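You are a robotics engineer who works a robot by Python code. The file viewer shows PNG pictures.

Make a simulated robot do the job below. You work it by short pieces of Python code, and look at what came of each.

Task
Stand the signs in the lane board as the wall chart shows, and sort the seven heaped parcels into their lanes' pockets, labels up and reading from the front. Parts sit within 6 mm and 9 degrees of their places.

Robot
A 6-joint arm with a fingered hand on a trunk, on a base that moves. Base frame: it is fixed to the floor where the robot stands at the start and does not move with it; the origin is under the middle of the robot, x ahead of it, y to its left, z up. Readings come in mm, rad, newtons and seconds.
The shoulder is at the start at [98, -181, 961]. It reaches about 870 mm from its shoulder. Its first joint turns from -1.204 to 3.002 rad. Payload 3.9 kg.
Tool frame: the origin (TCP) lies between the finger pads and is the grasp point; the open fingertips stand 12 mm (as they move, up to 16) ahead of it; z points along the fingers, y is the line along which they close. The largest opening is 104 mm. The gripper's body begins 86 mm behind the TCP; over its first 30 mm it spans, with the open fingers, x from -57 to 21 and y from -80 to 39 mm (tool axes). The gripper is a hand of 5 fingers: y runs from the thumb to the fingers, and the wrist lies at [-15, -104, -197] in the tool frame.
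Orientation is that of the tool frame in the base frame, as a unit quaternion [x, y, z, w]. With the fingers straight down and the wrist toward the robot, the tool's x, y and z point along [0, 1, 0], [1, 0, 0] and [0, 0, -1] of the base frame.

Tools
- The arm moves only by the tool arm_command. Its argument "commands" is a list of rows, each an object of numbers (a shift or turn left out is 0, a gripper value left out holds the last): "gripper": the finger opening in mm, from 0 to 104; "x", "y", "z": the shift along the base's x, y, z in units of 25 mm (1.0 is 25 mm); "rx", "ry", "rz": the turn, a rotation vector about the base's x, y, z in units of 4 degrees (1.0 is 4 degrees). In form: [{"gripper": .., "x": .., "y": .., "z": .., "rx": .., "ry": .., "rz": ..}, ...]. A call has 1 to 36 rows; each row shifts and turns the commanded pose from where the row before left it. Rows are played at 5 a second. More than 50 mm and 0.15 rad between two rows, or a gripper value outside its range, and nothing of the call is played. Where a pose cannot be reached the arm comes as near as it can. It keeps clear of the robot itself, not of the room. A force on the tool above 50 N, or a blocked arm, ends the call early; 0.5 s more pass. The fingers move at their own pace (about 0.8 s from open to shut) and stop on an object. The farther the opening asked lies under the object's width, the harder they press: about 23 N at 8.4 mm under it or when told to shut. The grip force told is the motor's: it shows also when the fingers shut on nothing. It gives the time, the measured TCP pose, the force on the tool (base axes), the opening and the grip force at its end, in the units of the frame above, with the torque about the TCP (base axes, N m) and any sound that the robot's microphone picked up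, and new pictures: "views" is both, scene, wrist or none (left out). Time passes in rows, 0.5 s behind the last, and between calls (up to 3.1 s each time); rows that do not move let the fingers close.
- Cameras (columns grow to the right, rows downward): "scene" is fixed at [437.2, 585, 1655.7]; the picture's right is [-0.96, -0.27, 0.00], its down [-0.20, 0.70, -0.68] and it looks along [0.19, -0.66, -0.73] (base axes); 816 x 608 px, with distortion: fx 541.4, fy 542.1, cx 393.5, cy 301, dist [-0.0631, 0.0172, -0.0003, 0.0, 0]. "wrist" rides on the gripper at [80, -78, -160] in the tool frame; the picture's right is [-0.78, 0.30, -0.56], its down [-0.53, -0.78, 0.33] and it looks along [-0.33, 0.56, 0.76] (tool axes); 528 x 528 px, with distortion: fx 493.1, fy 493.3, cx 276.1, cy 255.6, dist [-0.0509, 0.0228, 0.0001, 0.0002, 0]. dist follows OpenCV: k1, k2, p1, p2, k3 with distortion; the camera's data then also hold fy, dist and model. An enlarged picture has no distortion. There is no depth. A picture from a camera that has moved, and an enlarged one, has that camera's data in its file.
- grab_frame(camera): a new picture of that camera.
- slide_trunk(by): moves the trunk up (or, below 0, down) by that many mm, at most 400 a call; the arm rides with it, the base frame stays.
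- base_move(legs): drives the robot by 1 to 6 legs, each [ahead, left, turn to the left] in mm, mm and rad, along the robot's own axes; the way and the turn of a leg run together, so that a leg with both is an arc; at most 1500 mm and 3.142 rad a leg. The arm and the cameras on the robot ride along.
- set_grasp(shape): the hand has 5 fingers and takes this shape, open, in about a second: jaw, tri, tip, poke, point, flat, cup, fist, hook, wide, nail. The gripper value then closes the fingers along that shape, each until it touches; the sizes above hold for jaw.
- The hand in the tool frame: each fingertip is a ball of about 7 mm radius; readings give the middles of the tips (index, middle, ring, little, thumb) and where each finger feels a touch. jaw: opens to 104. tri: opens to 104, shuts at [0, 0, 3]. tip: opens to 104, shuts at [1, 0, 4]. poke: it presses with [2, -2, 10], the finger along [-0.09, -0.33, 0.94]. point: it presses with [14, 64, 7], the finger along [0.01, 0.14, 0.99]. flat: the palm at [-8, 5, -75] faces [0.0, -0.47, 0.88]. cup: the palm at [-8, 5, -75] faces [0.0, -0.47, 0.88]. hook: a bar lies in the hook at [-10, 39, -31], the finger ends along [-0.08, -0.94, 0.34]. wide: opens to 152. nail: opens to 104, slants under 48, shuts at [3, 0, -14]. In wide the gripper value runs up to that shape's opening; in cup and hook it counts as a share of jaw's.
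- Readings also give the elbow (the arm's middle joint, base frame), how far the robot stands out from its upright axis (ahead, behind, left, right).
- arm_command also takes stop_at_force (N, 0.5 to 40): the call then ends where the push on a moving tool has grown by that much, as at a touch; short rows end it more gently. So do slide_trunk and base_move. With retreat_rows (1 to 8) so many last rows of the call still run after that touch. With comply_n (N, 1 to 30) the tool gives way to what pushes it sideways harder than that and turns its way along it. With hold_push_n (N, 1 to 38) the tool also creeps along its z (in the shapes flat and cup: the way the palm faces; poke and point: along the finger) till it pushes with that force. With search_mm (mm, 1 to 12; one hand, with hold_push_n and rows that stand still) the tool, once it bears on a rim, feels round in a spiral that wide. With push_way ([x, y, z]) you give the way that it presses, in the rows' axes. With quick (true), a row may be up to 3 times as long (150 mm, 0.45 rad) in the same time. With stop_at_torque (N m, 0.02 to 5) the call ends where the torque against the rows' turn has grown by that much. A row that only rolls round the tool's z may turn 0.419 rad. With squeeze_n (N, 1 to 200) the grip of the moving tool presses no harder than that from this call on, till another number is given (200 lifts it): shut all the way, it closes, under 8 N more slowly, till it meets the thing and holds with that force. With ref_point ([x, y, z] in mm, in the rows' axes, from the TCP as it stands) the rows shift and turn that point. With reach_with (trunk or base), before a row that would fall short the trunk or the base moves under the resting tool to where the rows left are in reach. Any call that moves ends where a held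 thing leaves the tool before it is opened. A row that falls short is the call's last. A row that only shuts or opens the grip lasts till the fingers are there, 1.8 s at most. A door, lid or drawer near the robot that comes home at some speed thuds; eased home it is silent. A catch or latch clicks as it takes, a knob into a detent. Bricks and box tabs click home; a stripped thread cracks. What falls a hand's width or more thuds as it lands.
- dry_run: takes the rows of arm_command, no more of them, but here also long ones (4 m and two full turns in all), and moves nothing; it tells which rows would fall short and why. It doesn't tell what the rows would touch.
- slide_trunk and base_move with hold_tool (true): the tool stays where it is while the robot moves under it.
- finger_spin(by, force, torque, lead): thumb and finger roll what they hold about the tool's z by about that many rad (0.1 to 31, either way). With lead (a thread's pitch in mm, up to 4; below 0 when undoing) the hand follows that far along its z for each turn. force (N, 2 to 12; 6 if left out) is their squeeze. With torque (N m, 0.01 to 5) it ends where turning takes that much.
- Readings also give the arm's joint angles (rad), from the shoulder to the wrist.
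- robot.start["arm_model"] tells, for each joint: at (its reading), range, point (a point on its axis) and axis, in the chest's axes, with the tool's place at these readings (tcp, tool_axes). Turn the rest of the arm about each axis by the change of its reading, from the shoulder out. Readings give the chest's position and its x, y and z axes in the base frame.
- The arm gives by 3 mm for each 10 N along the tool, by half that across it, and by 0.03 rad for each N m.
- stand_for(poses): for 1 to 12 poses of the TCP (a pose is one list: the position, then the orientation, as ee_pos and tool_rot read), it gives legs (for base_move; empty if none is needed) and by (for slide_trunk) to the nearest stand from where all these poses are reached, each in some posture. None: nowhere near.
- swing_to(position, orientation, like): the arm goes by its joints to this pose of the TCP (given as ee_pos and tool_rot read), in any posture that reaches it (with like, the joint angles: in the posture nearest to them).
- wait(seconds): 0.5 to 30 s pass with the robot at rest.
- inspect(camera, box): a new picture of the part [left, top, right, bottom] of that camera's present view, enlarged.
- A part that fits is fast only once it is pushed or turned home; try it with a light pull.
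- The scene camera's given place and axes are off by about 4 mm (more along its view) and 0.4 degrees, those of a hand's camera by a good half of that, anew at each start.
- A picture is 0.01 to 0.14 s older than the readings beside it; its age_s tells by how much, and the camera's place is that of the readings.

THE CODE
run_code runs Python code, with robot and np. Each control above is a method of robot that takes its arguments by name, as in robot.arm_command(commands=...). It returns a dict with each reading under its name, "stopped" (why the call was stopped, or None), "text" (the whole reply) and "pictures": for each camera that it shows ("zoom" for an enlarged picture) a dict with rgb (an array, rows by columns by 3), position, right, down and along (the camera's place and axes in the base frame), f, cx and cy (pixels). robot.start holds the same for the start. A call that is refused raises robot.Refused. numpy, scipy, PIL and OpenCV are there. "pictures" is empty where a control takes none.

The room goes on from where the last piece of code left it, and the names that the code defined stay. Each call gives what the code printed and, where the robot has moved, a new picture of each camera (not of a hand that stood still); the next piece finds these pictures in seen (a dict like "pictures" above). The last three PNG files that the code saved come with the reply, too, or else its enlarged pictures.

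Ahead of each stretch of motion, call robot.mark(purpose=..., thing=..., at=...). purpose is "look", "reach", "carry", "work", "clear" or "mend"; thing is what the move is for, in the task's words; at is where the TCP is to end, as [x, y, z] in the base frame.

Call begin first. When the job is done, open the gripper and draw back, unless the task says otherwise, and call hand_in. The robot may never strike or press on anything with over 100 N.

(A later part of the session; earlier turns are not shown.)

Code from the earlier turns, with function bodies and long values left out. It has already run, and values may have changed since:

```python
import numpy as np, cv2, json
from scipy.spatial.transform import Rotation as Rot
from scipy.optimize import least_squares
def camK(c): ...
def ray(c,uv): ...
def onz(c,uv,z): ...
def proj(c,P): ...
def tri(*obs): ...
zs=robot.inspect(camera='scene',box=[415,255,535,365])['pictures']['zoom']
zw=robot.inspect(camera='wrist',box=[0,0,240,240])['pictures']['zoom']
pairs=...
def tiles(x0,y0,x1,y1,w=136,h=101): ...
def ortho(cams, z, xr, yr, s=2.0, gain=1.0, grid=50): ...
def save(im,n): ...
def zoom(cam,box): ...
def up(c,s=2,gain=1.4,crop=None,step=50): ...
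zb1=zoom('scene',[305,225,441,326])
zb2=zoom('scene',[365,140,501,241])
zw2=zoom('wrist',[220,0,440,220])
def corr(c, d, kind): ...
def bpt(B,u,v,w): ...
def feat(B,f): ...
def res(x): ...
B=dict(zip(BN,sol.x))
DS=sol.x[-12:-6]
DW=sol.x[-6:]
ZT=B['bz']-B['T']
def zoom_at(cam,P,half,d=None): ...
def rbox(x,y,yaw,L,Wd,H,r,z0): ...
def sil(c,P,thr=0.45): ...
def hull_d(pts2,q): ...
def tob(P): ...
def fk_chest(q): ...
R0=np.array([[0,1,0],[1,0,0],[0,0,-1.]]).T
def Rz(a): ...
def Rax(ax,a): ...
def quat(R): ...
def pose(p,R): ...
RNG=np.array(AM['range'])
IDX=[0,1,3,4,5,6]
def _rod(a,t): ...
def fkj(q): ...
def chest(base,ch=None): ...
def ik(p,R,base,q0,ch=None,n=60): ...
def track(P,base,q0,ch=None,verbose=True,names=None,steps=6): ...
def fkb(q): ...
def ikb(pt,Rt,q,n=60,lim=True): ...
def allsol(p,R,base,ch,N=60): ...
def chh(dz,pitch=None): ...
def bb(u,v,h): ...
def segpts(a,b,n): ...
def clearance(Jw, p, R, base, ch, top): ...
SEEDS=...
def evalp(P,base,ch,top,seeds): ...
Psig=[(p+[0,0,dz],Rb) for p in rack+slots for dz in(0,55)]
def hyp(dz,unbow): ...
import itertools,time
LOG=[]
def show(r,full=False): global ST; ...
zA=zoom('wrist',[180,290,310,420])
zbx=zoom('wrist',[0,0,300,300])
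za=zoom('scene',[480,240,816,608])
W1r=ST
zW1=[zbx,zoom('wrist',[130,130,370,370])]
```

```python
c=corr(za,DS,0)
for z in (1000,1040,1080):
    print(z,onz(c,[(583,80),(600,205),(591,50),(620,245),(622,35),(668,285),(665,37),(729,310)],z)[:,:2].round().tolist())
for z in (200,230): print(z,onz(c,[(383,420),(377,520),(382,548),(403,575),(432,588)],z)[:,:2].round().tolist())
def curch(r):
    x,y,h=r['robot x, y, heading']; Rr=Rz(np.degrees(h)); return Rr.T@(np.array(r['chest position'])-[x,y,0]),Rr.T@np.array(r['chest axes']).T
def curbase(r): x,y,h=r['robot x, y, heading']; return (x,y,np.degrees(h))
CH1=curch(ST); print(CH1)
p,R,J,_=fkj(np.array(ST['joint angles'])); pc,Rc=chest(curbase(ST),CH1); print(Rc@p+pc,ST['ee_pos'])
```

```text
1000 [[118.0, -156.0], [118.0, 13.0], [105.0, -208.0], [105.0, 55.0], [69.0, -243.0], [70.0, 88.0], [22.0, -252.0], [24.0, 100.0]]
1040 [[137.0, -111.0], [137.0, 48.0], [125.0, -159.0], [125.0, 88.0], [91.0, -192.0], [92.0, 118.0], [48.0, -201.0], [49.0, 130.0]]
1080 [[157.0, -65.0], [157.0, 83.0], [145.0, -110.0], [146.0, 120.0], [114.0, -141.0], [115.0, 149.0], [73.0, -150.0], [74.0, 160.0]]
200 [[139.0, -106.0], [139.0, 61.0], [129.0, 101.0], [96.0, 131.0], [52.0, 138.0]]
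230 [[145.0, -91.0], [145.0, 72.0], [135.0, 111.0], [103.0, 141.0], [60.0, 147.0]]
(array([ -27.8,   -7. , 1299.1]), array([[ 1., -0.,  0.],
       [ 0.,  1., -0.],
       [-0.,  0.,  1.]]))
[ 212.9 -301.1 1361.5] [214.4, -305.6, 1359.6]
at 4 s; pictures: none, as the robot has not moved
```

```python
COL=dict(cx=-30,hx=93,hy=65,r=90)
def clearance(Jw,p,R,base,ch,top):
    N=len(Jw); tl=lambda v: p+R@np.array(v,float)
    P=np.concatenate([segpts(Jw[:,1],Jw[:,3],4)[:,2:],segpts(Jw[:,3],Jw[:,5],5)[:,1:],Jw[:,6:7],tl([-10,-30,-110])[:,None],tl([80,-78,-160])[:,None]],1)
    rad=np.array([60,80,60,55,55,60,45,45,28])
    Q=(P-[base[0],base[1],0])@Rz(base[2])
    dx=np.abs(Q[...,0]-COL['cx'])-COL['hx']; dy=np.abs(Q[...,1])-COL['hy']
    dxy=np.hypot(np.maximum(dx,0),np.maximum(dy,0))-COL['r']; dz=Q[...,2]-top
    col=np.where((dxy>0)&(dz>0),np.hypot(dxy,dz),np.maximum(dxy,dz))-rad
    pc,Rc=chest(base,ch); C=(P-pc)@Rc; d=np.abs(C-[0,0,80])-[105,110,280]
    che=np.linalg.norm(np.maximum(d,0),axis=2)-rad
    U=tob(P); wall=np.minimum(U[...,1]+355,310-U[...,0])-rad
    du=-351-U[...,0]; dzt=P[...,2]-(ZT+25); tab=np.where((du>0)&(dzt>0),np.hypot(du,dzt),np.maximum(du,dzt))-rad
    a=np.array([466,22.]); b=np.array([524,172.]); t=np.clip((U[...,1:]-a)@(b-a)/((b-a)@(b-a)),0,1)
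    dl=np.linalg.norm(U[...,1:]-(a+t[...,None]*(b-a)),axis=-1); lid=np.hypot(dl,np.maximum(np.abs(U[...,0]-92)-103,0))-rad
    return np.minimum(col[:,1:].min(1),che[:,1:].min(1)),np.minimum(np.minimum(wall,tab),lid).min(1)
def colgap(u,h):
    a=np.radians(h); return -351-(u+COL['cx']*np.cos(a)+COL['hx']*abs(np.cos(a))+COL['hy']*abs(np.sin(a))+COL['r'])
L=[]
for u,v,h in itertools.product((-560,-590,-620,-650,-680,-710,-740),(40,80,120,160,200,240,280,320,400,480),(-15,0,15,30,45,55,65,75)):
    if colgap(u,h)<20: continue
    sc=evalp(Psig,bb(u,v,h),CH1,1075,SEEDS['dn'])[0].reshape(-1,2).min(1); L.append(((sc>8).sum()+np.sort(sc)[1]/1000,(u,v,h),sc.round()))
L.sort(key=lambda a:-a[0])
for l in L[:12]: print('   ',l)
print('slot3 too'); 
for l in sorted([l for l in L if l[2][7]>5],key=lambda l:-(l[2]>0).sum()-l[2][:4].max()/1000)[:6]: print('   ',l)
```

```text
(np.float64(5.994119824397661), (-740, 200, 55), array([  -6.,   40.,   57.,   78.,   78.,   78.,   78., -136.]))
    (np.float64(5.993913757218765), (-710, 280, 45), array([  -6.,   23.,   42.,   65.,   78.,   78.,   22., -186.]))
    (np.float64(5.94755576436549), (-740, 160, 55), array([-52.,  10.,  58.,  78.,  77.,  78.,  78., -95.]))
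    (np.float64(5.94163450576673), (-680, 280, 45), array([ -58.,   13.,   29.,   49.,   78.,   78.,   78., -120.]))
    (np.float64(5.918623762231631), (-740, 280, 45), array([  17.,   34.,   56.,   78.,   71.,   72.,  -81., -224.]))
    (np.float64(4.9501115650024845), (-740, 240, 45), array([ -29.,   25.,   65.,   78.,   49.,   78.,  -50., -178.]))
    (np.float64(4.94365222759948), (-740, 120, 55), array([-94., -30.,  17.,  53.,  30.,  78.,  78., -56.]))
    (np.float64(4.93964480085542), (-620, 400, 30), array([ -60.,  -28.,   13.,   32.,   78.,   78.,   62., -201.]))
    (np.float64(4.92222173027029), (-710, 240, 45), array([ -78.,   -8.,   41.,   76.,   78.,   78.,   78., -115.]))
    (np.float64(4.91455849950077), (-680, 240, 45), array([-137.,  -48.,   11.,   55.,   78.,   78.,   78.,  -85.]))
    (np.float64(4.912723355280192), (-710, 200, 55), array([-57.,  19.,  45.,  65.,  78.,  39., -96., -87.]))
    (np.float64(4.8972712796033315), (-680, 400, 30), array([   1.,   18.,   38.,   63.,   78.,   78., -103., -259.]))
slot3 too
    (np.float64(3.8776443971781767), (-650, 240, 45), array([-128., -104.,  -25.,   28.,   78.,   78., -122.,   49.]))
    (np.float64(3.936967820861842), (-740, 80, 55), array([-124.,  -63.,  -16.,   20.,  -34.,   78.,   78.,   49.]))
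    (np.float64(3.909395421035667), (-710, 120, 45), array([ -59., -145.,  -91.,  -46.,   28.,   78.,   78.,   49.]))
    (np.float64(3.761149542126949), (-650, 120, 30), array([-377., -239., -133.,  -56.,   53.,   78.,   78.,   49.]))
    (np.float64(3.8502117361193973), (-680, 80, 45), array([-156.,  -59., -150.,  -95.,   66.,   78.,   63.,   11.]))
    (np.float64(3.7475089286259955), (-590, 200, 30), array([-252., -280., -153.,  -59.,   25.,   78.,   78.,   33.]))
at 4 s; pictures: none, as the robot has not moved
```

```python
L=[]
for u,v,h in itertools.product((-710,-725,-740,-755,-770),(160,180,200,220,240,260,280),(45,50,55,60,65)):
    sc=evalp(Psig,bb(u,v,h),CH1,1075,np.r_[SEEDS['dn'],[[0.2,0,0,2,0.5,-1.2,-0.8]]])[0].reshape(-1,2).min(1); L.append((sc[:7].min(),(u,v,h),sc.round()))
L.sort(key=lambda a:-a[0])
for l in L[:6]: print('   ',l)
base1=bb(*L[0][1]); print(base1)
sc,q,s,rm=evalp(Psig,base1,CH1,1075,np.r_[SEEDS['dn'],[[0.2,0,0,2,0.5,-1.2,-0.8]]])
for a,b,c_,d in zip(sc,q,s,rm): print(round(a),np.array2string(b,precision=2),round(c_),round(d))
qa=np.array(ST['joint angles']); qb=q[1]
def simswing(qa,qb,base,ch,top=1075,n=11):
    Q=qa+(qb-qa)*np.linspace(0,1,n)[:,None]; p,R,J,_=fkb(Q); pc,Rc=chest(base,ch); p=p@Rc.T+pc; R=Rc@R; J=J@Rc.T+pc
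    s,rm=clearance(J,p,R,base,ch,top); d=p[-1]-p[0]; t=np.clip((p-p[0])@d/(d@d),0,1); dev=np.linalg.norm(p-p[0]-t[:,None]*d,axis=1)
    for i in range(n): print(p[i].round(),tob(p[i]).round(),'dev %.0f self %.0f room %.0f'%(dev[i],s[i],rm[i]))
simswing(qa,qb,base1,CH1)
```

```text
(np.float64(18.502639533939735), (-740, 220, 55), array([  19.,   32.,   49.,   72.,   78.,   78.,   61., -144.]))
    (np.float64(10.255031908109657), (-725, 260, 50), array([  10.,   24.,   42.,   65.,   78.,   78.,   24., -187.]))
    (np.float64(8.860082859931453), (-755, 160, 60), array([   9.,   49.,   67.,   78.,   72.,   78.,   78., -127.]))
    (np.float64(7.158852468703758), (-740, 180, 60), array([   8.,   36.,   51.,   73.,   78.,   78.,    7., -106.]))
    (np.float64(-2.9155544041352925), (-725, 220, 55), array([  -3.,   27.,   43.,   64.,   78.,   20.,    3., -122.]))
    (np.float64(-5.880175602338852), (-740, 200, 55), array([  -6.,   40.,   57.,   78.,   78.,   78.,   78., -136.]))
(np.float64(-27.26269558882739), np.float64(-103.7466313435477), np.float64(46.599536774003))
22 [-0.53  0.22  0.    2.26 -0.39 -1.41  1.11] 22 93
19 [-0.5   0.29  0.    2.42 -0.33 -1.61  1.08] 43 148
65 [-0.48  0.43  0.    2.19 -0.23 -1.42  1.23] 89 93
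32 [-0.49  0.59  0.    2.36 -0.11 -1.59  1.31] 123 148
78 [-0.44  0.6   0.    2.1  -0.08 -1.39  1.31] 137 93
49 [-0.5   0.85  0.    2.27  0.07 -1.5   1.49] 175 148
78 [-0.37  0.71  0.    1.99  0.03 -1.33  1.33] 166 93
72 [-0.48  1.01  0.    2.15  0.2  -1.39  1.55] 218 148
78 [ 0.5   0.7   0.    0.81  0.23 -0.9   0.65] 176 93
133 [ 0.45  0.77  0.    1.02  0.29 -1.07  0.68] 190 148
78 [ 0.13  0.97  0.    0.93  0.64 -0.77  0.62] 226 93
133 [-0.04  1.14  0.    1.13  0.75 -0.83  0.77] 260 148
61 [ 0.13  1.11  0.    0.56  1.17 -0.61  0.06] 255 93
132 [-0.42  1.36  0.    0.91  1.39 -0.5   0.44] 303 148
-144 [-1.01  1.45  0.    0.88  1.   -0.08  0.97] 318 84
-96 [-0.15  1.26  0.    0.42  1.81 -0.71 -0.33] 282 84
[ 340. -156. 1362.] [-369.  222.  551.] dev 0 self 91 room 168
[ 308.  -57. 1363.] [-415.  315.  553.] dev 104 self 119 room 202
[ 274.   11. 1394.] [-458.  377.  584.] dev 182 self 174 room 234
[ 273.   47. 1442.] [-465.  413.  632.] dev 228 self 190 room 259
[ 320.   58. 1477.] [-420.  430.  667.] dev 244 self 204 room 277
[ 404.   51. 1468.] [-336.  436.  658.] dev 241 self 209 room 244
[ 491.   30. 1399.] [-247.  428.  589.] dev 242 self 207 room 193
[ 547.   -4. 1281.] [-187.  403.  471.] dev 248 self 169 room 153
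[ 550.  -49. 1140.] [-177.  358.  330.] dev 211 self 129 room 140
[ 496. -104. 1008.] [-223.  296.  198.] dev 124 self 91 room 161
[ 397. -163.  910.] [-312.  224.  100.] dev 0 self 43 room 148
at 4 s; pictures: none, as the robot has not moved
```

```python
def leg_to(b0,b1):
    th=np.radians(b1[2]-b0[2]); d=(Rz(b0[2]).T@[b1[0]-b0[0],b1[1]-b0[1],0])[:2]
    if abs(th)>1e-3:
        V=np.array([[np.sin(th),-(1-np.cos(th))],[1-np.cos(th),np.sin(th)]])/th; d=np.linalg.solve(V,d)
    return [float(d[0]),float(d[1]),float(th)]
base1=bb(-738,222,55)
leg=leg_to(curbase(ST),base1); print(leg,base1)
robot.mark(purpose='reach',thing='EXCLUDED sign',at=[340,-156,1360])
r=show(robot.base_move(legs=[leg]),True)
print(curbase(ST))
```

```text
[-65.27043121156632, -89.20119763929311, 0.8153153466105291] (np.float64(-24.991971231785215), np.float64(-102.06027109308647), np.float64(46.599536774003))
t: 6.8
ee_pos: [344.1, -166.0, 1359.9]
tool_rot: [0.373, 0.928, 0.001, 0.002]
wrist_force: [0.2, -0.2, 0.5]
moment: [0.0, 0.01, 0.04]
width: 103.6
finger_force: 0.0
shape: jaw
fingertips: [[6.0, 58.7, 2.2], [-11.2, 59.6, 4.3], [-27.7, 58.6, 0.1], [-43.4, 58.1, -18.5], [0.4, -59.3, 1.9]]
joint angles: [0.983, 1.854, 0.0, 2.142, -1.164, 1.702, -2.595]
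elbow: [304.6, -484.3, 1377.8]
trunk travel left (down, up): [-402.0, 55.0]
robot x, y, heading: [-25.8, -107.5, 0.808]
stands out: [291.0, 302.0, 284.0, 581.0]
chest position: [-41.4, -132.8, 1299.4]
chest axes: [[0.6924, 0.7215, -0.008], [-0.7215, 0.6924, 0.0045], [0.0087, 0.0026, 1.0]]
(-25.8, -107.5, np.float64(46.29498984657052))
at 7 s; pictures: scene, wrist
```

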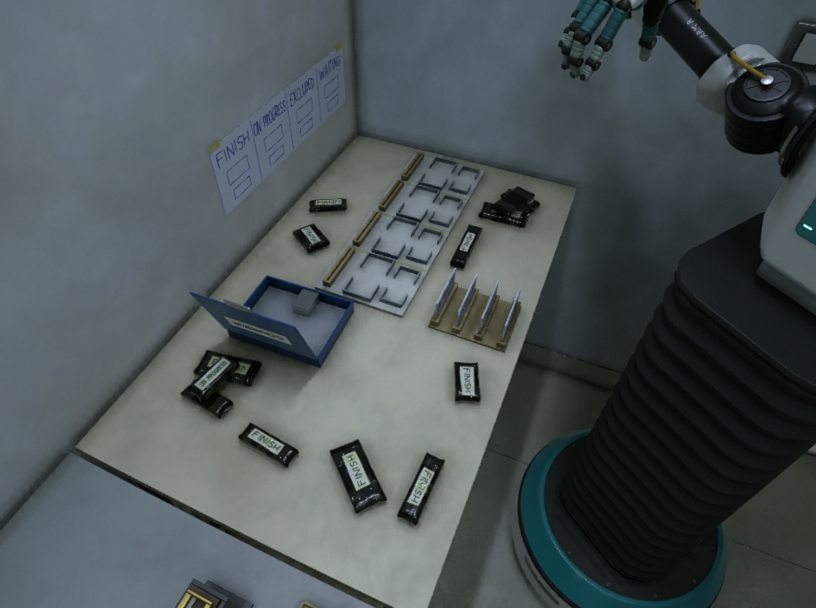

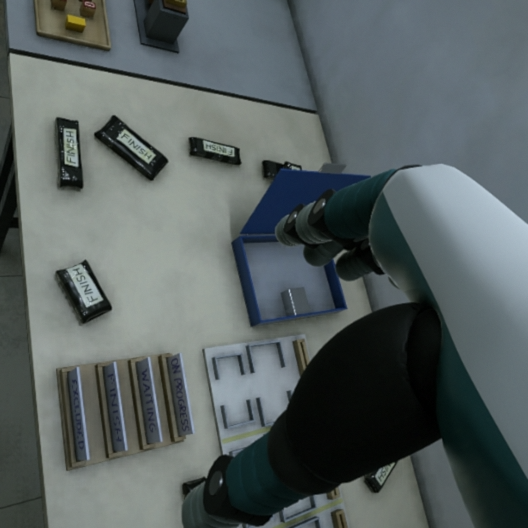

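```python
from scipy.ndimage import map_coordinates
def grabW(n=2):
    s=528//n; return [zoom('wrist',[i*s,j*s,(i+1)*s,(j+1)*s]) for j in range(n) for i in range(n)]
VIEWS=[dict(cams=[zw,zw2],st=robot.start,base=0,ex=[]),dict(cams=zW1+[zA],st=W1r,base=0,ex=[]),dict(cams=grabW(),st=ST,base=1,ex=[])]
M=dict(B); M.update(wt=3.0,sw=2.75,sl=55.8,ru=-243,rv=226,ryaw=0,rD=80,rW=66,rT=4,rp=46.5,SL=55,SH=62,STh=2.0)
for i in range(4): M.update({f'su{i}':0,f'sv{i}':0,f'st{i}':0})
def boxes(M,signs=(0,1,2,3),board=True,rack=True):
    Rw=Rz(M['yaw']); o=[]
    def add(c,h,R=Rw,tag=''): o.append((c,np.array(h,float),R,tag))
    def holder(f,R):
        for s in(1,-1):
            add(f(s*(M['hw']+M['sw'])/2,0,M['hh']/2),[(M['hw']-M['sw'])/2,M['sl'],M['hh']/2],R,'hs')
            add(f(0,s*(M['hl']+M['sl'])/2,M['hh']/2),[M['hw'],(M['hl']-M['sl'])/2,M['hh']/2],R,'he')
    if board:
        add(bpt(M,0,0,-M['T']/2),[M['D'],M['W'],M['T']/2],tag='plate')
        for i in range(4):
            v0=(1.5-i)*M['pitch']; holder(lambda u,v,w:bpt(M,M['uh']+u,v0+v,w),Rw)
            for k in'LS':
                l,w,g,t=M[k+'l'],M[k+'w'],M[k+'g'],M['wt']
                for s in(1,-1):
                    add(bpt(M,M['u'+k],v0+s*(l-t/2),M['wh']/2),[w,t/2,M['wh']/2],tag='we')
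                    for s2 in(1,-1): add(bpt(M,M['u'+k]+s2*(w-t/2),v0+s*(l-t+g)/2,M['wh']/2),[t/2,(l-t-g)/2,M['wh']/2],tag='ws')
    if rack:
        Rr=Rz(M['yaw']+M['ryaw']); c0=bpt(M,M['ru'],M['rv'],-M['T']+M['rT'])
        add(c0-[0,0,M['rT']/2],[M['rD'],M['rW'],M['rT']/2],Rr,'plate')
        for i in range(4):
            u0=(i-1.5)*M['rp']; holder(lambda u,v,w:c0+Rr@[u0+u,v,w],Rr)
            if i in signs:
                Rs=Rr@Rax([0,1,0],M[f'st{i}']); add(c0+Rr@[u0+M[f'su{i}'],M[f'sv{i}'],0]+Rs@[0,0,M['SH']/2],[M['STh'],M['SL'],M['SH']/2],Rs,'sign')
    return o
def pack(bx): return np.array([b[0] for b in bx]),np.array([b[1] for b in bx]),np.array([b[2] for b in bx])
def samples(bx,step=5.):
    S=[]
    for i,(c,h,R,tag) in enumerate(bx):
        for a in range(3):
            if h[a]<3.2: continue
            n=max(1,int(2*h[a]/(step*(3 if tag=='plate' else 1)))); o=[k for k in range(3) if k!=a]
            for s1 in(1,-1):
                for s2 in(1,-1):
                    if a!=2 and s2==-1 and tag!='sign': continue      # bottom edges lie in soft shadow
                    if a==2 and tag in('hs',): continue
                    for t in (np.arange(n)+.5)/n*2-1:
                        l=np.zeros(3); l[a]=t*(1-1.5/h[a]); l[o[0]]=s1; l[o[1]]=s2; S.append((i,a,*l))
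    return np.array(S)
def spts(pk,S):
    C,H,R=pk; i=S[:,0].astype(int); a=S[:,1].astype(int)
    return C[i]+np.einsum('nij,nj->ni',R[i],H[i]*S[:,2:]),R[i,:,a]
def visible(pk,P,cp):
    C,H,R=pk; o=np.einsum('bji,nbj->nbi',R,P[:,None]-C[None]); d=np.einsum('bji,nj->nbi',R,cp-P); d=np.where(np.abs(d)<1e-9,1e-9,d)
    t1=(-(H-0.15)-o)/d; t2=((H-0.15)-o)/d; tn=np.minimum(t1,t2).max(2); tf=np.maximum(t1,t2).min(2)
    return ~((tf>np.maximum(tn,0))&(tn<1)).any(1)
def gray(c):
    if 'g' not in c: c['g']=cv2.GaussianBlur(np.log(c['rgb'].astype(np.float32)+12),(0,0),0.9)
    return c['g']
def match(c,cc,pk,S,rng_mm,minG=0.02):
    P,D=spts(pk,S); H,Wd=c['rgb'].shape[:2]; K,_,R,cp=camK(cc); dep=(P-cp)@R[2]; uv=proj(cc,P)
    k=np.where((dep>30)&(uv[:,0]>8)&(uv[:,0]<Wd-8)&(uv[:,1]>8)&(uv[:,1]<H-8))[0]
    if len(k)==0: return None
    k=k[visible(pk,P[k],cp)]
    if len(k)==0: return None
    t=proj(cc,P[k]+D[k])-uv[k]; t/=np.linalg.norm(t,axis=1,keepdims=True); n=np.c_[-t[:,1],t[:,0]]; mmpp=dep[k]/c['f']
    rr=np.maximum(rng_mm/mmpp,1.6); s=np.linspace(-1,1,25)[None]*rr[:,None]; g=gray(c); G=0
    for ch in range(3):
        a=0
        for off in(-2,0,2):
            X=uv[k][:,None]+n[:,None]*s[...,None]+t[:,None]*off
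            a=a+map_coordinates(g[...,ch],[X[...,1]+.5*n[:,1:2],X[...,0]+.5*n[:,0:1]],order=1)-map_coordinates(g[...,ch],[X[...,1]-.5*n[:,1:2],X[...,0]-.5*n[:,0:1]],order=1)
        G=G+(a/3)**2/3
    G=np.sqrt(G); pkm=np.zeros_like(G,bool); pkm[:,1:-1]=(G[:,1:-1]>G[:,:-2])&(G[:,1:-1]>=G[:,2:])&(G[:,1:-1]>minG)
    sc=np.where(pkm,np.minimum(G,0.08)*np.exp(-2*np.linspace(-1,1,25)**2),0); j=sc.argmax(1); ok=sc.max(1)>0; j=np.clip(j,1,23); ii=np.arange(len(k))
    den=G[ii,j-1]-2*G[ii,j]+G[ii,j+1]; dj=np.where(den<-1e-9,0.5*(G[ii,j-1]-G[ii,j+1])/np.minimum(den,-1e-9),0)
    so=s[ii,j]+dj*rr/12
    return k[ok],(uv[k]+n*so[:,None])[ok],n[ok],mmpp[ok]
def overlay(c,cc,pk,S,s=2,gain=1.4,col=(255,0,0),im=None):
    im=up(c,s,gain,step=0) if im is None else im; P,_=spts(pk,S); cp=camK(cc)[3]; uv=proj(cc,P); H,Wd=c['rgb'].shape[:2]
    k=np.where((uv[:,0]>0)&(uv[:,0]<Wd)&(uv[:,1]>0)&(uv[:,1]<H))[0]; k=k[visible(pk,P[k],cp)]
    for u,v in uv[k]: cv2.circle(im,(int(round(((u+.5)*s-.5)*8)),int(round(((v+.5)*s-.5)*8))),8,col,-1,cv2.LINE_AA,3)
    return im
# rack from clicked points first
c=corr(zs,DS,0)
print(tob(onz(c,[(148,388),(572,528),(664,284)],ZT+4))); print(tob(onz(c,[(160,358),(204,370),(277,397),(324,409),(399,438),(447,451),(523,481),(574,494),(314,153),(660,259)],ZT+18)))
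for k,(a,b) in pairs.items(): print(k,tob(tri((corr(zs,DS,0),a),(corr(zw,DW,0),b))[0]))
```

```text
[[-161.4  288.5   -3.9]
 [-324.   288.    -3.9]
 [-324.   159.3   -3.9]]
[[-163.9  284.4   10.1]
 [-180.8  283.3   10.1]
 [-209.8  284.6   10.1]
 [-227.4  283.1   10.1]
 [-256.6  285.    10.1]
 [-274.3  283.7   10.1]
 [-303.2  285.9   10.1]
 [-321.5  284.2   10.1]
 [-180.9  160.4   10.1]
 [-320.3  160.7   10.1]]
EXC top -y [-311.9  168.1   58.1]
EXC top +y [-312.3  279.1   58.1]
FIN top -y [-265.5  168.2   58.6]
FIN top+y [-265.7  278.7   58.1]
WAI -y [-218.9  168.5   58.9]
WAI +y [-219.2  278.7   58.5]
ONP -y [-172.3  167.7   57.9]
rack corner [-323.8  158.6   -4.4]
at 7 s; pictures: 081_zoom.png, 082_zoom.png, 083_zoom.png
```

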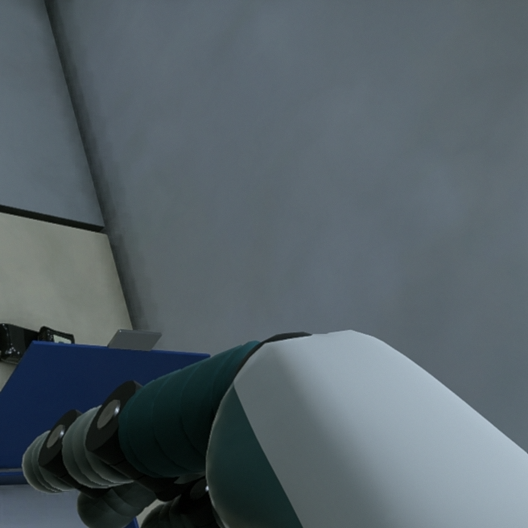

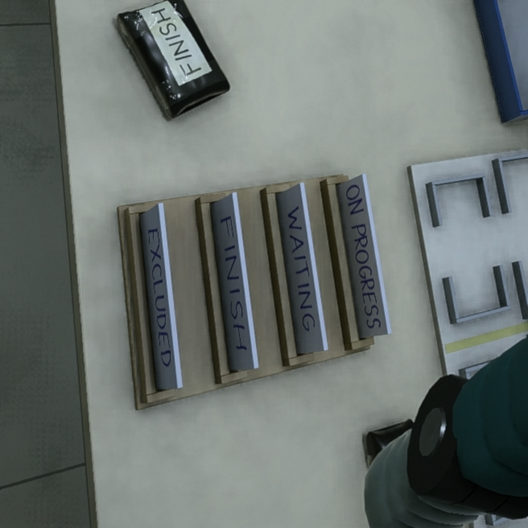

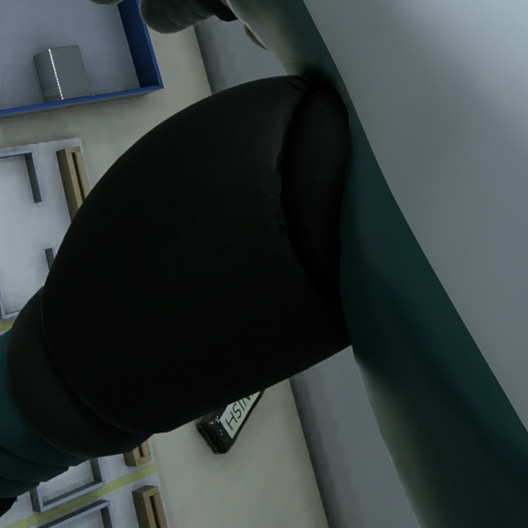

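```python
M.update(ru=-242.4,rv=223.3,rD=81.3,rW=64.6,rT=4,rp=46.6,SL=55.3,SH=62,STh=2)
def bundle(M,DS,DW,free,scams,views,ranges=(2.0,1.2,0.8),sig_view=(0.6,1.5),sig_base=(3,4),verbose=True):
    # per view: small pose error of the reading; per base stop: planar odometry error
    nb=max([v['base'] for v in views]+[0]); x=np.r_[[M[k] for k in free],DS,DW,np.concatenate([v.get('d',np.zeros(6)) for v in views]) if views else [],np.concatenate([BASEERR.get(b,np.zeros(3)) for b in range(1,nb+1)]) if nb else []]; nf=len(free)
    def un(x):
        m=dict(M); m.update(zip(free,x[:nf])); return m,x[nf:nf+6],x[nf+6:nf+12],x[nf+12:nf+12+6*len(views)].reshape(-1,6),np.r_[np.zeros(3),x[nf+12+6*len(views):]].reshape(-1,3)
    items=[(c,-1) for c in scams]+[(c,i) for i,v in enumerate(views) for c in v['cams']]
    sg=lambda i:(0,1,2,3) if i<0 else tuple(views[i].get('signs',(0,1,2,3)))
    def cam(c,i,ds,dw,dv,db): return corr(c,ds,0) if i<0 else wcam(c,views[i]['st'],dw,dv[i],db[views[i]['base']])
    SS={k:samples(boxes(M,k)) for k in set(sg(i) for c,i in items)}
    for rg in ranges:
        m,ds,dw,dv,db=un(x); PK={k:pack(boxes(m,k)) for k in SS}; ms=[]
        for c,i in items:
            a=match(c,cam(c,i,ds,dw,dv,db),PK[sg(i)],SS[sg(i)],rg)
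            if a is not None and i>=0:
                keep=~handmask(c,a[1]); a=tuple(t[keep] for t in a)
            if a is not None and len(a[0])>10: ms.append((c,i,a))
        def f(x):
            m,ds,dw,dv,db=un(x); PP={k:spts(pack(boxes(m,k)),SS[k])[0] for k in SS}; r=[]
            for c,i,(k,uv,n,mm) in ms:
                e=((proj(cam(c,i,ds,dw,dv,db),PP[sg(i)][k])-uv)*n).sum(1); e=e/(0.5+0.08/mm); r.append(np.sign(e)*np.sqrt(np.log1p(e*e))*0.35)
            r+=[ds/np.array([4,4,7,7,7,7]),dw/np.array([2.5,2.5,3,4.5,4.5,4.5]),(dv/np.repeat(sig_view,3)).ravel(),(db[1:]/[sig_base[0],sig_base[0],sig_base[1]]).ravel()]
            return np.concatenate(r)
        s=least_squares(f,x,max_nfev=8,x_scale=1.0,diff_step=None); x=s.x
        if verbose: print('range',rg,'n',len(s.fun),'rms %.2f'%(np.std(s.fun)/0.35))
    m,ds,dw,dv,db=un(x)
    for v,d in zip(views,dv): v['d']=d
    for b in range(1,nb+1): BASEERR[b]=db[b]
    return m,ds,dw,np.sqrt(np.diag(np.linalg.pinv(s.jac.T@s.jac)))
BASEERR={}
def wcam(c,st,dw=None,dv=np.zeros(6),db=np.zeros(3)):
    o=corr(c,DW if dw is None else dw,0); K,_,R,p=camK(o); t=np.array(st['ee_pos']); Rv=Rot.from_rotvec(dv[3:]*1e-3).as_matrix()
    p=t+Rv@(p-t)+dv[:3]; R=R@Rv.T; b=np.array(list(st['robot x, y, heading'][:2])+[0]); Rb_=Rz(np.degrees(db[2]*1e-3))
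    o['position']=b+Rb_@(p-b)+[db[0],db[1],0]; o['right'],o['down'],o['along']=R@Rb_.T; return o
HP=np.array([[272,215],[330,180],[400,160],[450,158],[528,215],[528,528],[175,528],[185,480],[265,425],[300,350],[350,310],[300,270]],np.float32)
def handmask(c,uv):
    p=np.c_[(uv[:,0]-c['cx'])/c['f']*493+276,(uv[:,1]-c['cy'])/c['f']*493+255.6]
    return np.array([cv2.pointPolygonTest(HP,(float(a),float(b)),True)>-3 for a,b in p],bool)
scams=[zb1,zb2,zs,zoom('scene',[335,185,471,286])]
FREE=[k for k in M if k not in('T',) and not k.startswith('su')]
t0=time.time(); M,DS,DW,sd=bundle(M,DS,DW,FREE,scams,VIEWS[:1]); print(time.time()-t0)
print({k:round(float(v),2) for k,v in M.items()}); print(DS,DW)
bx=boxes(M); S=samples(bx); pk=pack(bx)
save(overlay(zs,corr(zs,DS,0),pk,S),'a.png')
v=VIEWS[1]; c=v['cams'][0]; save(overlay(c,wcam(c,v['st']),pk,S),'b.png')
v=VIEWS[2]; c=v['cams'][2]; save(overlay(c,wcam(c,v['st']),pk,S),'c.png')
```

```text
range 2.0 n 4680 rms 0.71
range 1.2 n 4576 rms 0.57
range 0.8 n 4497 rms 0.53
10.870455503463745
{'bx': 674.67, 'by': -429.28, 'bz': 809.77, 'yaw': -8.31, 'pitch': 143.94, 'D': 104.2, 'W': 287.8, 'T': 7.89, 'uh': 79.93, 'hl': 61.98, 'hw': 8.81, 'hh': 15.21, 'uL': 5.2, 'Ll': 66.01, 'Lw': 33.23, 'uS': -69.37, 'Sl': 55.0, 'Sw': 25.25, 'wh': 12.25, 'Lg': 20.11, 'Sg': 20.08, 'wt': 2.89, 'sw': 2.9, 'sl': 57.07, 'ru': -243.37, 'rv': 223.66, 'ryaw': 0.05, 'rD': 82.21, 'rW': 65.47, 'rT': 5.18, 'rp': 46.8, 'SL': 55.59, 'SH': 61.76, 'STh': 1.46, 'su0': 0.0, 'sv0': -0.07, 'st0': 0.35, 'su1': 0.0, 'sv1': -0.13, 'st1': 0.25, 'su2': 0.0, 'sv2': -0.23, 'st2': 0.15, 'su3': 0.0, 'sv3': -0.25, 'st3': -0.04}
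[ 1.3  0.1 -2.5 -9.   4.6  0.7] [ 0.1 -0.3  0.7  3.2 -0.7  2.7]
at 7 s; pictures: a.png, b.png, c.png
```

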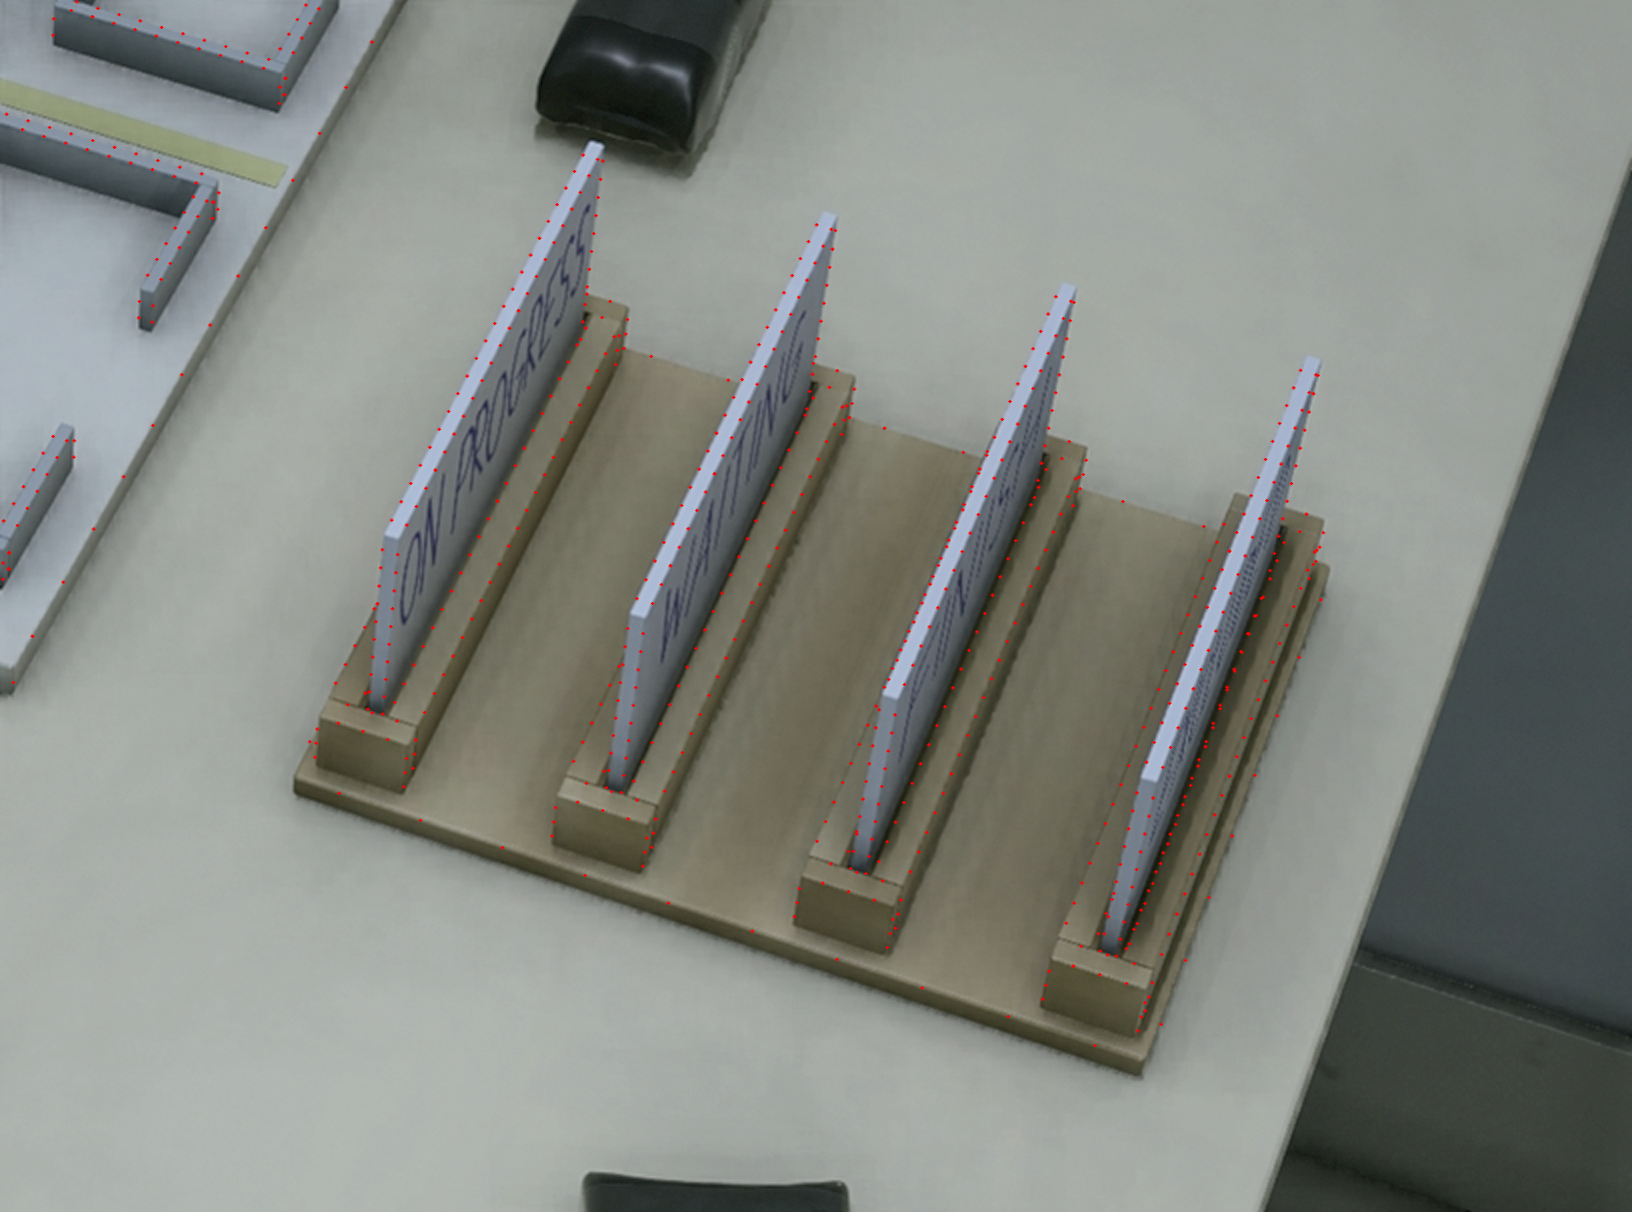

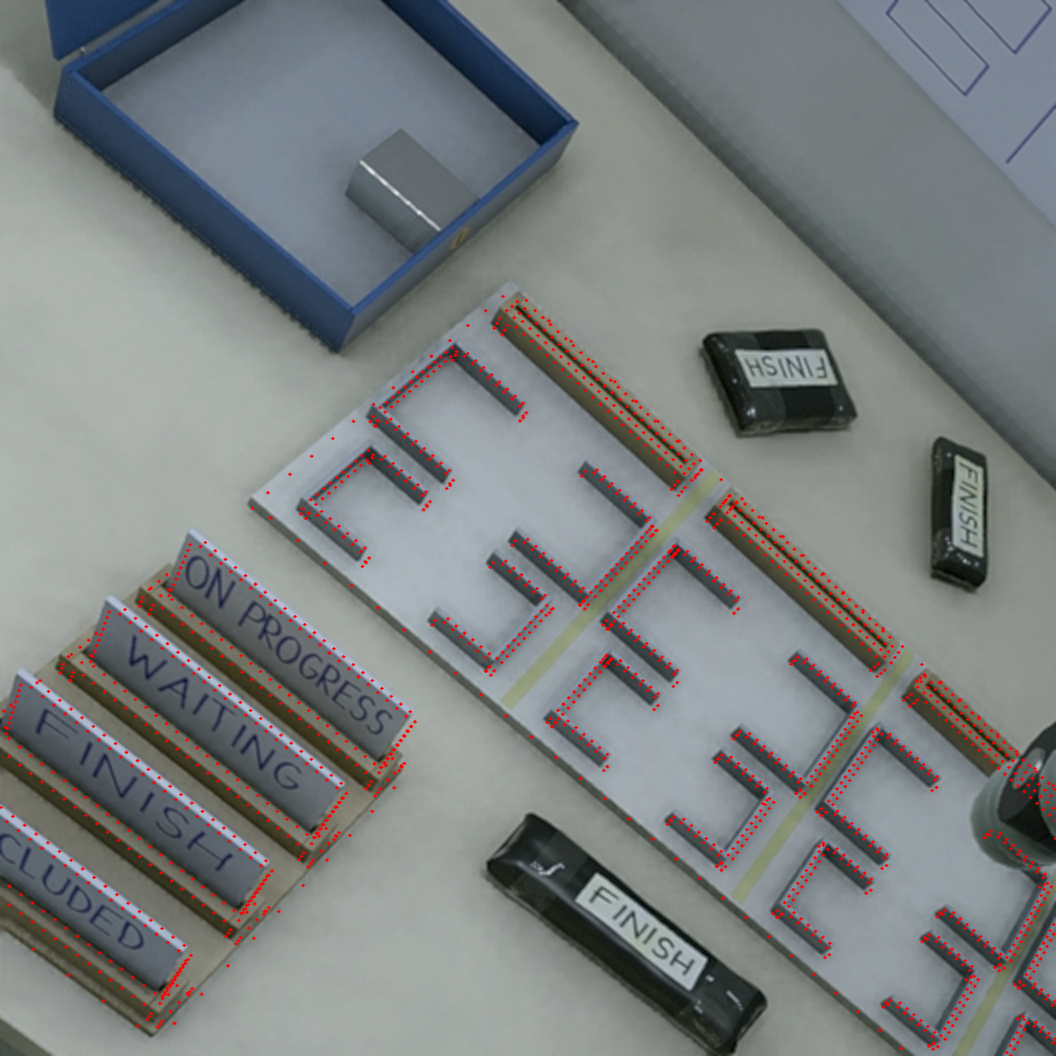

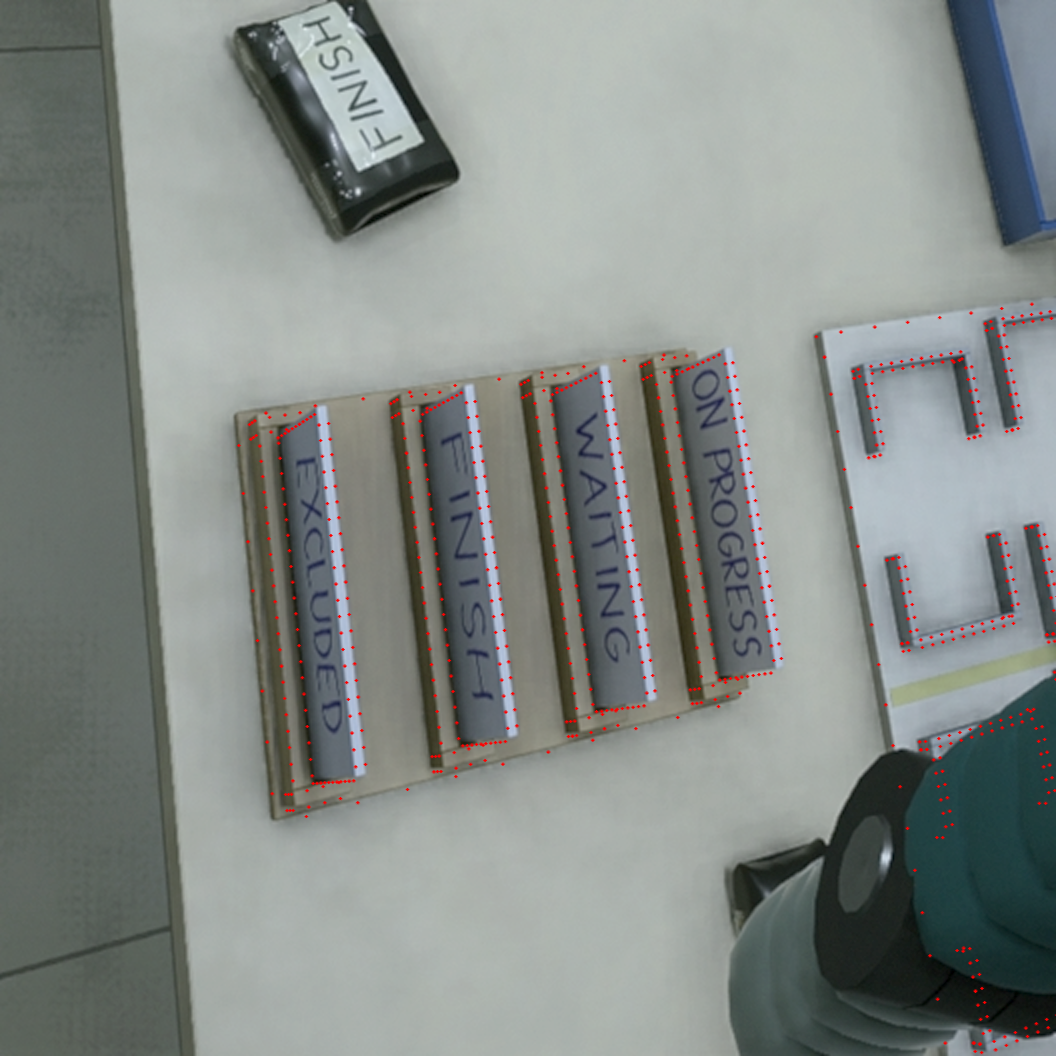

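```python
FREE2=['bx','by','bz','yaw','ru','rv','ryaw']
def preloc(v,ranges=(6,4,2.5,1.5)):
    # coarse shift of one view by its own pose error
    bx=boxes(M,tuple(v.get('signs',(0,1,2,3)))); S=samples(bx); pk=pack(bx); P=spts(pk,S)[0]; d=v.get('d',np.zeros(6)); db=BASEERR.get(v['base'],np.zeros(3))
    for rg in ranges:
        ms=[]
        for c in v['cams']:
            a=match(c,wcam(c,v['st'],None,d,db),pk,S,rg)
            if a is None or len(a[0])<5: continue
            keep=~handmask(c,a[1]); ms.append((c,tuple(t[keep] for t in a)))
        def f(d):
            r=[((proj(wcam(c,v['st'],None,d,db),P[k])-uv)*n).sum(1)*mm/(rg/4) for c,(k,uv,n,mm) in ms if len(k)]
            e=np.concatenate(r); return np.r_[np.sign(e)*np.sqrt(np.log1p(e*e))*0.35,d/np.array([3,3,3,3,3,3])]
        s=least_squares(f,d,max_nfev=15); d=s.x
    v['d']=d; return d,len(s.fun),np.std(s.fun)/.35*rg/4
for v in VIEWS[1:]: print(preloc(v))
M,DS,DW,sd=bundle(M,DS,DW,FREE2,scams,VIEWS,ranges=(1.5,1.0))
print({k:round(float(M[k]),2) for k in FREE2}); print(DS,DW); print([v['d'] for v in VIEWS],BASEERR); print(sd[:19])
```

```text
(array([-0.1, -1.4, -4.7, -1.7, -1.6, -0.8]), 2358, np.float64(0.2771479246000434))
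(array([ 0.5, -0.9, -2.3, -1.2, -0.1,  0.5]), 748, np.float64(0.24156004408164256))
range 1.5 n 7823 rms 0.62
range 1.0 n 7690 rms 0.58
{'bx': 674.12, 'by': -428.28, 'bz': 811.67, 'yaw': -8.3, 'ru': -243.35, 'rv': 223.56, 'ryaw': 0.04}
[ 1.5 -0.5 -4.6 -9.1  4.6  0.6] [-0.3 -0.1  0.8  3.3 -0.   2.7]
[array([-0.1,  0.7,  1.4,  1.1, -1.1,  0.2]), array([ 0.1, -0.7, -1.3, -0.9,  0.3, -0.4]), array([ 0. , -0. , -0.1, -0.2,  0.3,  0.2])] {1: array([ 0.1, -0.8,  1. ])}
[2.4 2.6 2.5 0.2 0.1 0.1 0.  2.6 2.3 2.7 0.4 2.2 2.4 2.  2.  2.5 2.  1.5 2.5]
at 7 s; pictures: none, as the robot has not moved
```

```python
B=M; YAW=M['yaw']; Rb=Rz(YAW)@R0; ZT=M['bz']-M['T']
def rackpt(i,h): return bpt(M,M['ru']+(i-1.5)*M['rp'],M['rv'],-M['T']+M['rT']+h)
def slotpt(i,h): return bpt(M,M['uh'],(1.5-i)*M['pitch'],h)
pre=rackpt(0,62+45); print(pre)
sc,q,s,rm=evalp([(pre,Rb)],curbase(ST),curch(ST),1075,SEEDS['dn']); print(sc,q.round(2).tolist(),s,rm)
robot.mark(purpose='reach',thing='EXCLUDED sign',at=[float(a) for a in pre])
r=show(robot.set_grasp(shape='tri')); print(r['fingertips'])
try:
    r=show(robot.swing_to(position=[float(a) for a in pre],orientation=[float(a) for a in quat(Rb)],like=[float(a) for a in q[0]]),True)
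except robot.Refused as e: print('refused',e)
```

```text
[ 396.1 -161.8  916. ]
[17.9] [[-0.45, 0.24, 0.0, 2.42, -0.35, -1.63, 1.01]] [26.] [152.2]
t 7.7 stop None | p [345.6, -163.4, 1360.7] F [-0.3, 0.5, -0.7] w 102.0 ff 0.1 q [ 0.99  1.85  0.    2.14 -1.17  1.71 -2.6 ]
[[8.6, 58.2, 3.4], [-9.0, 58.9, 4.0], [-25.3, -7.3, -50.4], [-36.9, -8.8, -56.1], [0.4, -59.3, 1.9]]
t: 15.8
ee_pos: [395.3, -162.7, 915.5]
tool_rot: [0.755, 0.656, 0.0, 0.0]
wrist_force: [0.1, 0.3, -0.2]
moment: [-0.05, 0.01, 0.0]
width: 102.0
finger_force: 0.0
shape: tri
fingertips: [[8.6, 58.2, 3.4], [-9.0, 58.9, 4.0], [-25.0, -6.8, -55.5], [-35.4, -7.5, -62.0], [-0.5, -59.6, 2.2]]
joint angles: [-0.461, 0.236, 0.0, 2.435, -0.354, -1.63, 1.009]
elbow: [87.9, -364.7, 999.0]
trunk travel left (down, up): [-402.0, 55.0]
robot x, y, heading: [-25.8, -107.4, 0.808]
stands out: [304.0, 302.0, 284.0, 413.0]
chest position: [-40.9, -130.2, 1298.6]
chest axes: [[0.6927, 0.7212, -0.0082], [-0.7212, 0.6927, 0.0024], [0.0074, 0.0042, 1.0]]
at 16 s; pictures: scene, wrist
```

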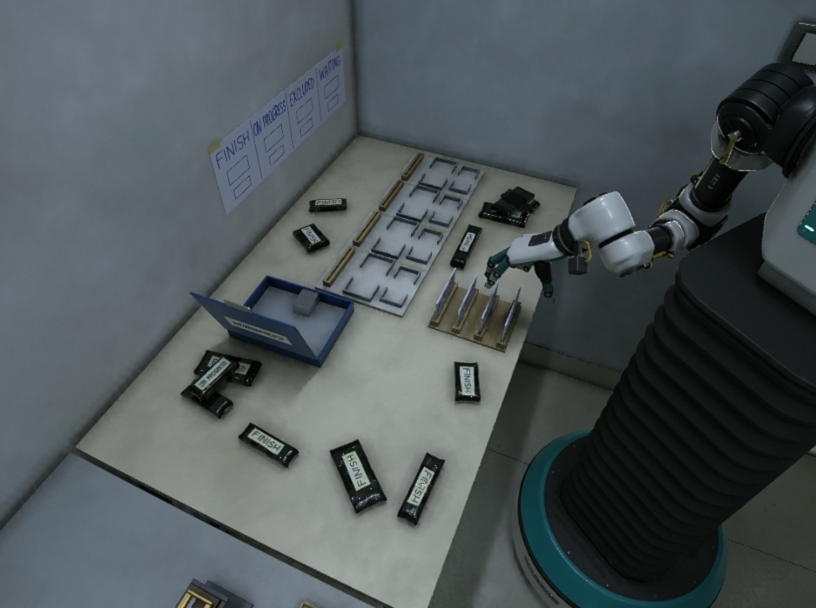

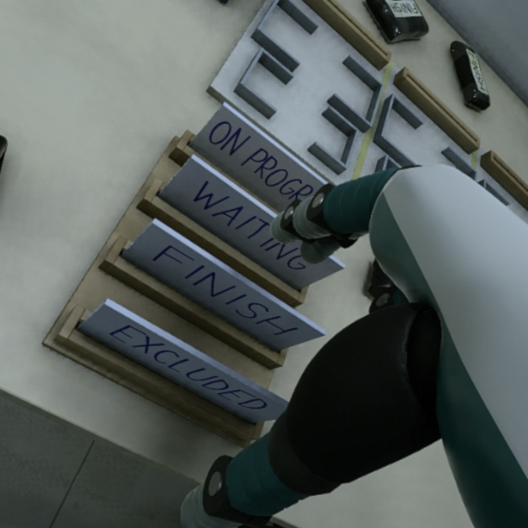

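```python
def addview(base,signs=(0,1,2,3)):
    v=dict(cams=grabW(),st={k:a for k,a in ST.items() if k!='pictures'},base=base,signs=signs); VIEWS.append(v); print(preloc(v,(4,2.5,1.5,1.0))); return v
v=addview(1)
M,DS,DW,sd=bundle(M,DS,DW,FREE2,scams,VIEWS,ranges=(1.2,0.9),sig_view=(1.0,1.5)); B=M
print({k:round(float(M[k]),2) for k in FREE2}); print(DS,DW); print([v['d'] for v in VIEWS],BASEERR); print(sd[:19])
def cur(st=None):
    st=st or ST; return np.array(st['ee_pos'],float),Rot.from_quat(st['tool_rot']).as_matrix()
def path_rows(way,vmax=36,wmax=0.125,blend=25,acc=14,start=None,vend=None):
    # way: list of (p,R or None,grip or None); corners are rounded, speed eases in and out
    p0,R0_=start or cur(); P=[p0]; RR=[R0_]; G=[None]
    for w in way:
        w=tuple(w)+(None,)*(3-len(w)); P.append(np.array(w[0],float)); RR.append(RR[-1] if w[1] is None else w[1]); G.append(w[2])
    pts=[P[0]]; rs=[RR[0]]; gs=[G[1]]
    for i in range(1,len(P)):
        rv=Rot.from_matrix(RR[i]@RR[i-1].T).as_rotvec(); n=int(max(np.linalg.norm(P[i]-P[i-1]),np.linalg.norm(rv)*vmax/wmax*0.5,1))+1
        for s in np.linspace(0,1,n+1)[1:]: pts.append(P[i-1]+(P[i]-P[i-1])*s); rs.append(Rot.from_rotvec(rv*s).as_matrix()@RR[i-1]); gs.append(G[i])
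    pts=np.array(pts); Q=Rot.from_matrix(np.array(rs)).as_quat()
    for i in range(1,len(Q)):
        if Q[i]@Q[i-1]<0: Q[i]*=-1
    X=np.c_[pts,Q]; N=len(X); Y=X.copy()
    for i in range(N):
        k=int(min(blend,i,N-1-i)); Y[i]=X[i-k:i+k+1].mean(0)
    pts=Y[:,:3]; Rs=Rot.from_quat(Y[:,3:]); ds=np.maximum(np.linalg.norm(np.diff(pts,axis=0),axis=1),(Rs[1:]*Rs[:-1].inv()).magnitude()*vmax/wmax)+1e-6; s=np.r_[0,np.cumsum(ds)]; L=s[-1]
    n=1
    while True:
        k=np.arange(n); sp=np.minimum(vmax,np.minimum(acc*(k+1),(vend or acc)*(n-k)))
        if sp.sum()>=L: break
        n+=1
    t=np.r_[0,np.cumsum(sp)]*L/sp.sum(); Z=np.array([np.interp(t,s,Y[:,j]) for j in range(7)]).T; Rs=Rot.from_quat(Z[:,3:]); rows=[]
    for i in range(n):
        d=(Z[i+1,:3]-Z[i,:3])/25; rv=np.degrees((Rs[i+1]*Rs[i].inv()).as_rotvec())/4
        row=dict(zip(('x','y','z','rx','ry','rz'),[float(round(a,4)) for a in np.r_[d,rv]])); g=gs[min(int(np.searchsorted(s,t[i+1]-1e-6)),N-1)]
        if g is not None: row['gripper']=float(g)
        rows.append(row)
    return rows
def simrows(rows,st=None,top=None):
    st=st or ST; p,R=cur(st); base=curbase(st); ch=curch(st); pc,Rc=chest(base,ch); q=np.array(st['joint angles'],float)[None]; w=[0,9,1e9,1e9,0]
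    for r_ in rows:
        p=p+25*np.array([r_.get(k,0) for k in'xyz']); R=Rot.from_rotvec(np.radians(4)*np.array([r_.get(k,0) for k in('rx','ry','rz')])).as_matrix()@R
        q1,e,J=ikb(((p-pc)@Rc)[None],(Rc.T@R)[None],q,n=20); s,rm=clearance(J@Rc.T+pc,p[None],R[None],base,ch,top or ch[0][2]-224)
        w=[max(w[0],e[0]),min(w[1],np.minimum(q1-RNG[:,0],RNG[:,1]-q1)[0,IDX].min()),min(w[2],s[0]),min(w[3],rm[0]),max(w[4],np.abs(q1-q).max())]; q=q1
    print('sim: n %d err %.1f margin %.2f self %.0f room %.0f dq %.2f'%(len(rows),*w),'q',np.array2string(q[0],precision=2)); return w
def go(way,check=True,run=True,pk={},extra=[],**kw):
    rows=path_rows(way,**pk)+extra
    if check:
        w=simrows(rows); d=robot.dry_run(commands=rows[:36])['text'].split('\n')[0]
        if 'would fall short' in d or w[3]<0 or not run: print('NOT RUN:',d); return None
    while len(rows)>36:
        r=show(robot.arm_command(commands=rows[:30],**kw)); rows=rows[30:]
        if r['stopped']: return r
    return show(robot.arm_command(commands=rows,**kw))
def fl(p): return [float(a) for a in p]
def viewfix(v):
    # map model coordinates -> coordinates to command (undo this view's reading error)
    d=v['d']; db=BASEERR.get(v['base'],np.zeros(3)); st=v['st']; t=np.array(st['ee_pos']); b=np.array(list(st['robot x, y, heading'][:2])+[0]); Rb_=Rz(np.degrees(db[2]*1e-3))
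    tt=b+Rb_@(t+d[:3]-b)+[db[0],db[1],0]; return t-tt
print(viewfix(v))
go([(rackpt(0,47)+viewfix(v),Rb,26)],run=False)
```

```text
(array([-1.7, -1.8,  1.6, -0.7,  2.5, -0.5]), 961, np.float64(0.15822974616969154))
range 1.2 n 8694 rms 0.59
range 0.9 n 8626 rms 0.57
{'bx': 675.32, 'by': -429.44, 'bz': 810.87, 'yaw': -8.28, 'ru': -243.35, 'rv': 223.55, 'ryaw': 0.05}
[ 1.2 -1.  -3.  -9.1  4.3  0.2] [ 1.1  0.1  2.2  3.1 -0.5  1.8]
[array([-0. ,  1. ,  1.5,  1.1, -0.9,  0.2]), array([ 0.2, -0.8, -2.1, -0.3, -0.7, -0.4]), array([ 0.2,  0.2, -0.5,  0.1,  0.2,  0.5]), array([-0.3, -0.3,  1. , -0.5,  1.4, -0.2])] {1: array([-0.9, -1.5,  0.4])}
[1.7 2.1 2.5 0.2 0.1 0.1 0.  2.5 2.1 2.5 0.4 2.  2.2 1.7 1.5 2.2 1.8 1.3 2.4]
[ 1.2  1.7 -1. ]
sim: n 4 err 0.0 margin 0.11 self 11 room 90 dq 0.07 q [-0.5   0.19  0.    2.25 -0.39 -1.41  1.07]
NOT RUN: every row is in reach
at 16 s; pictures: scene, wrist, 089_zoom.png, 090_zoom.png, 091_zoom.png
```

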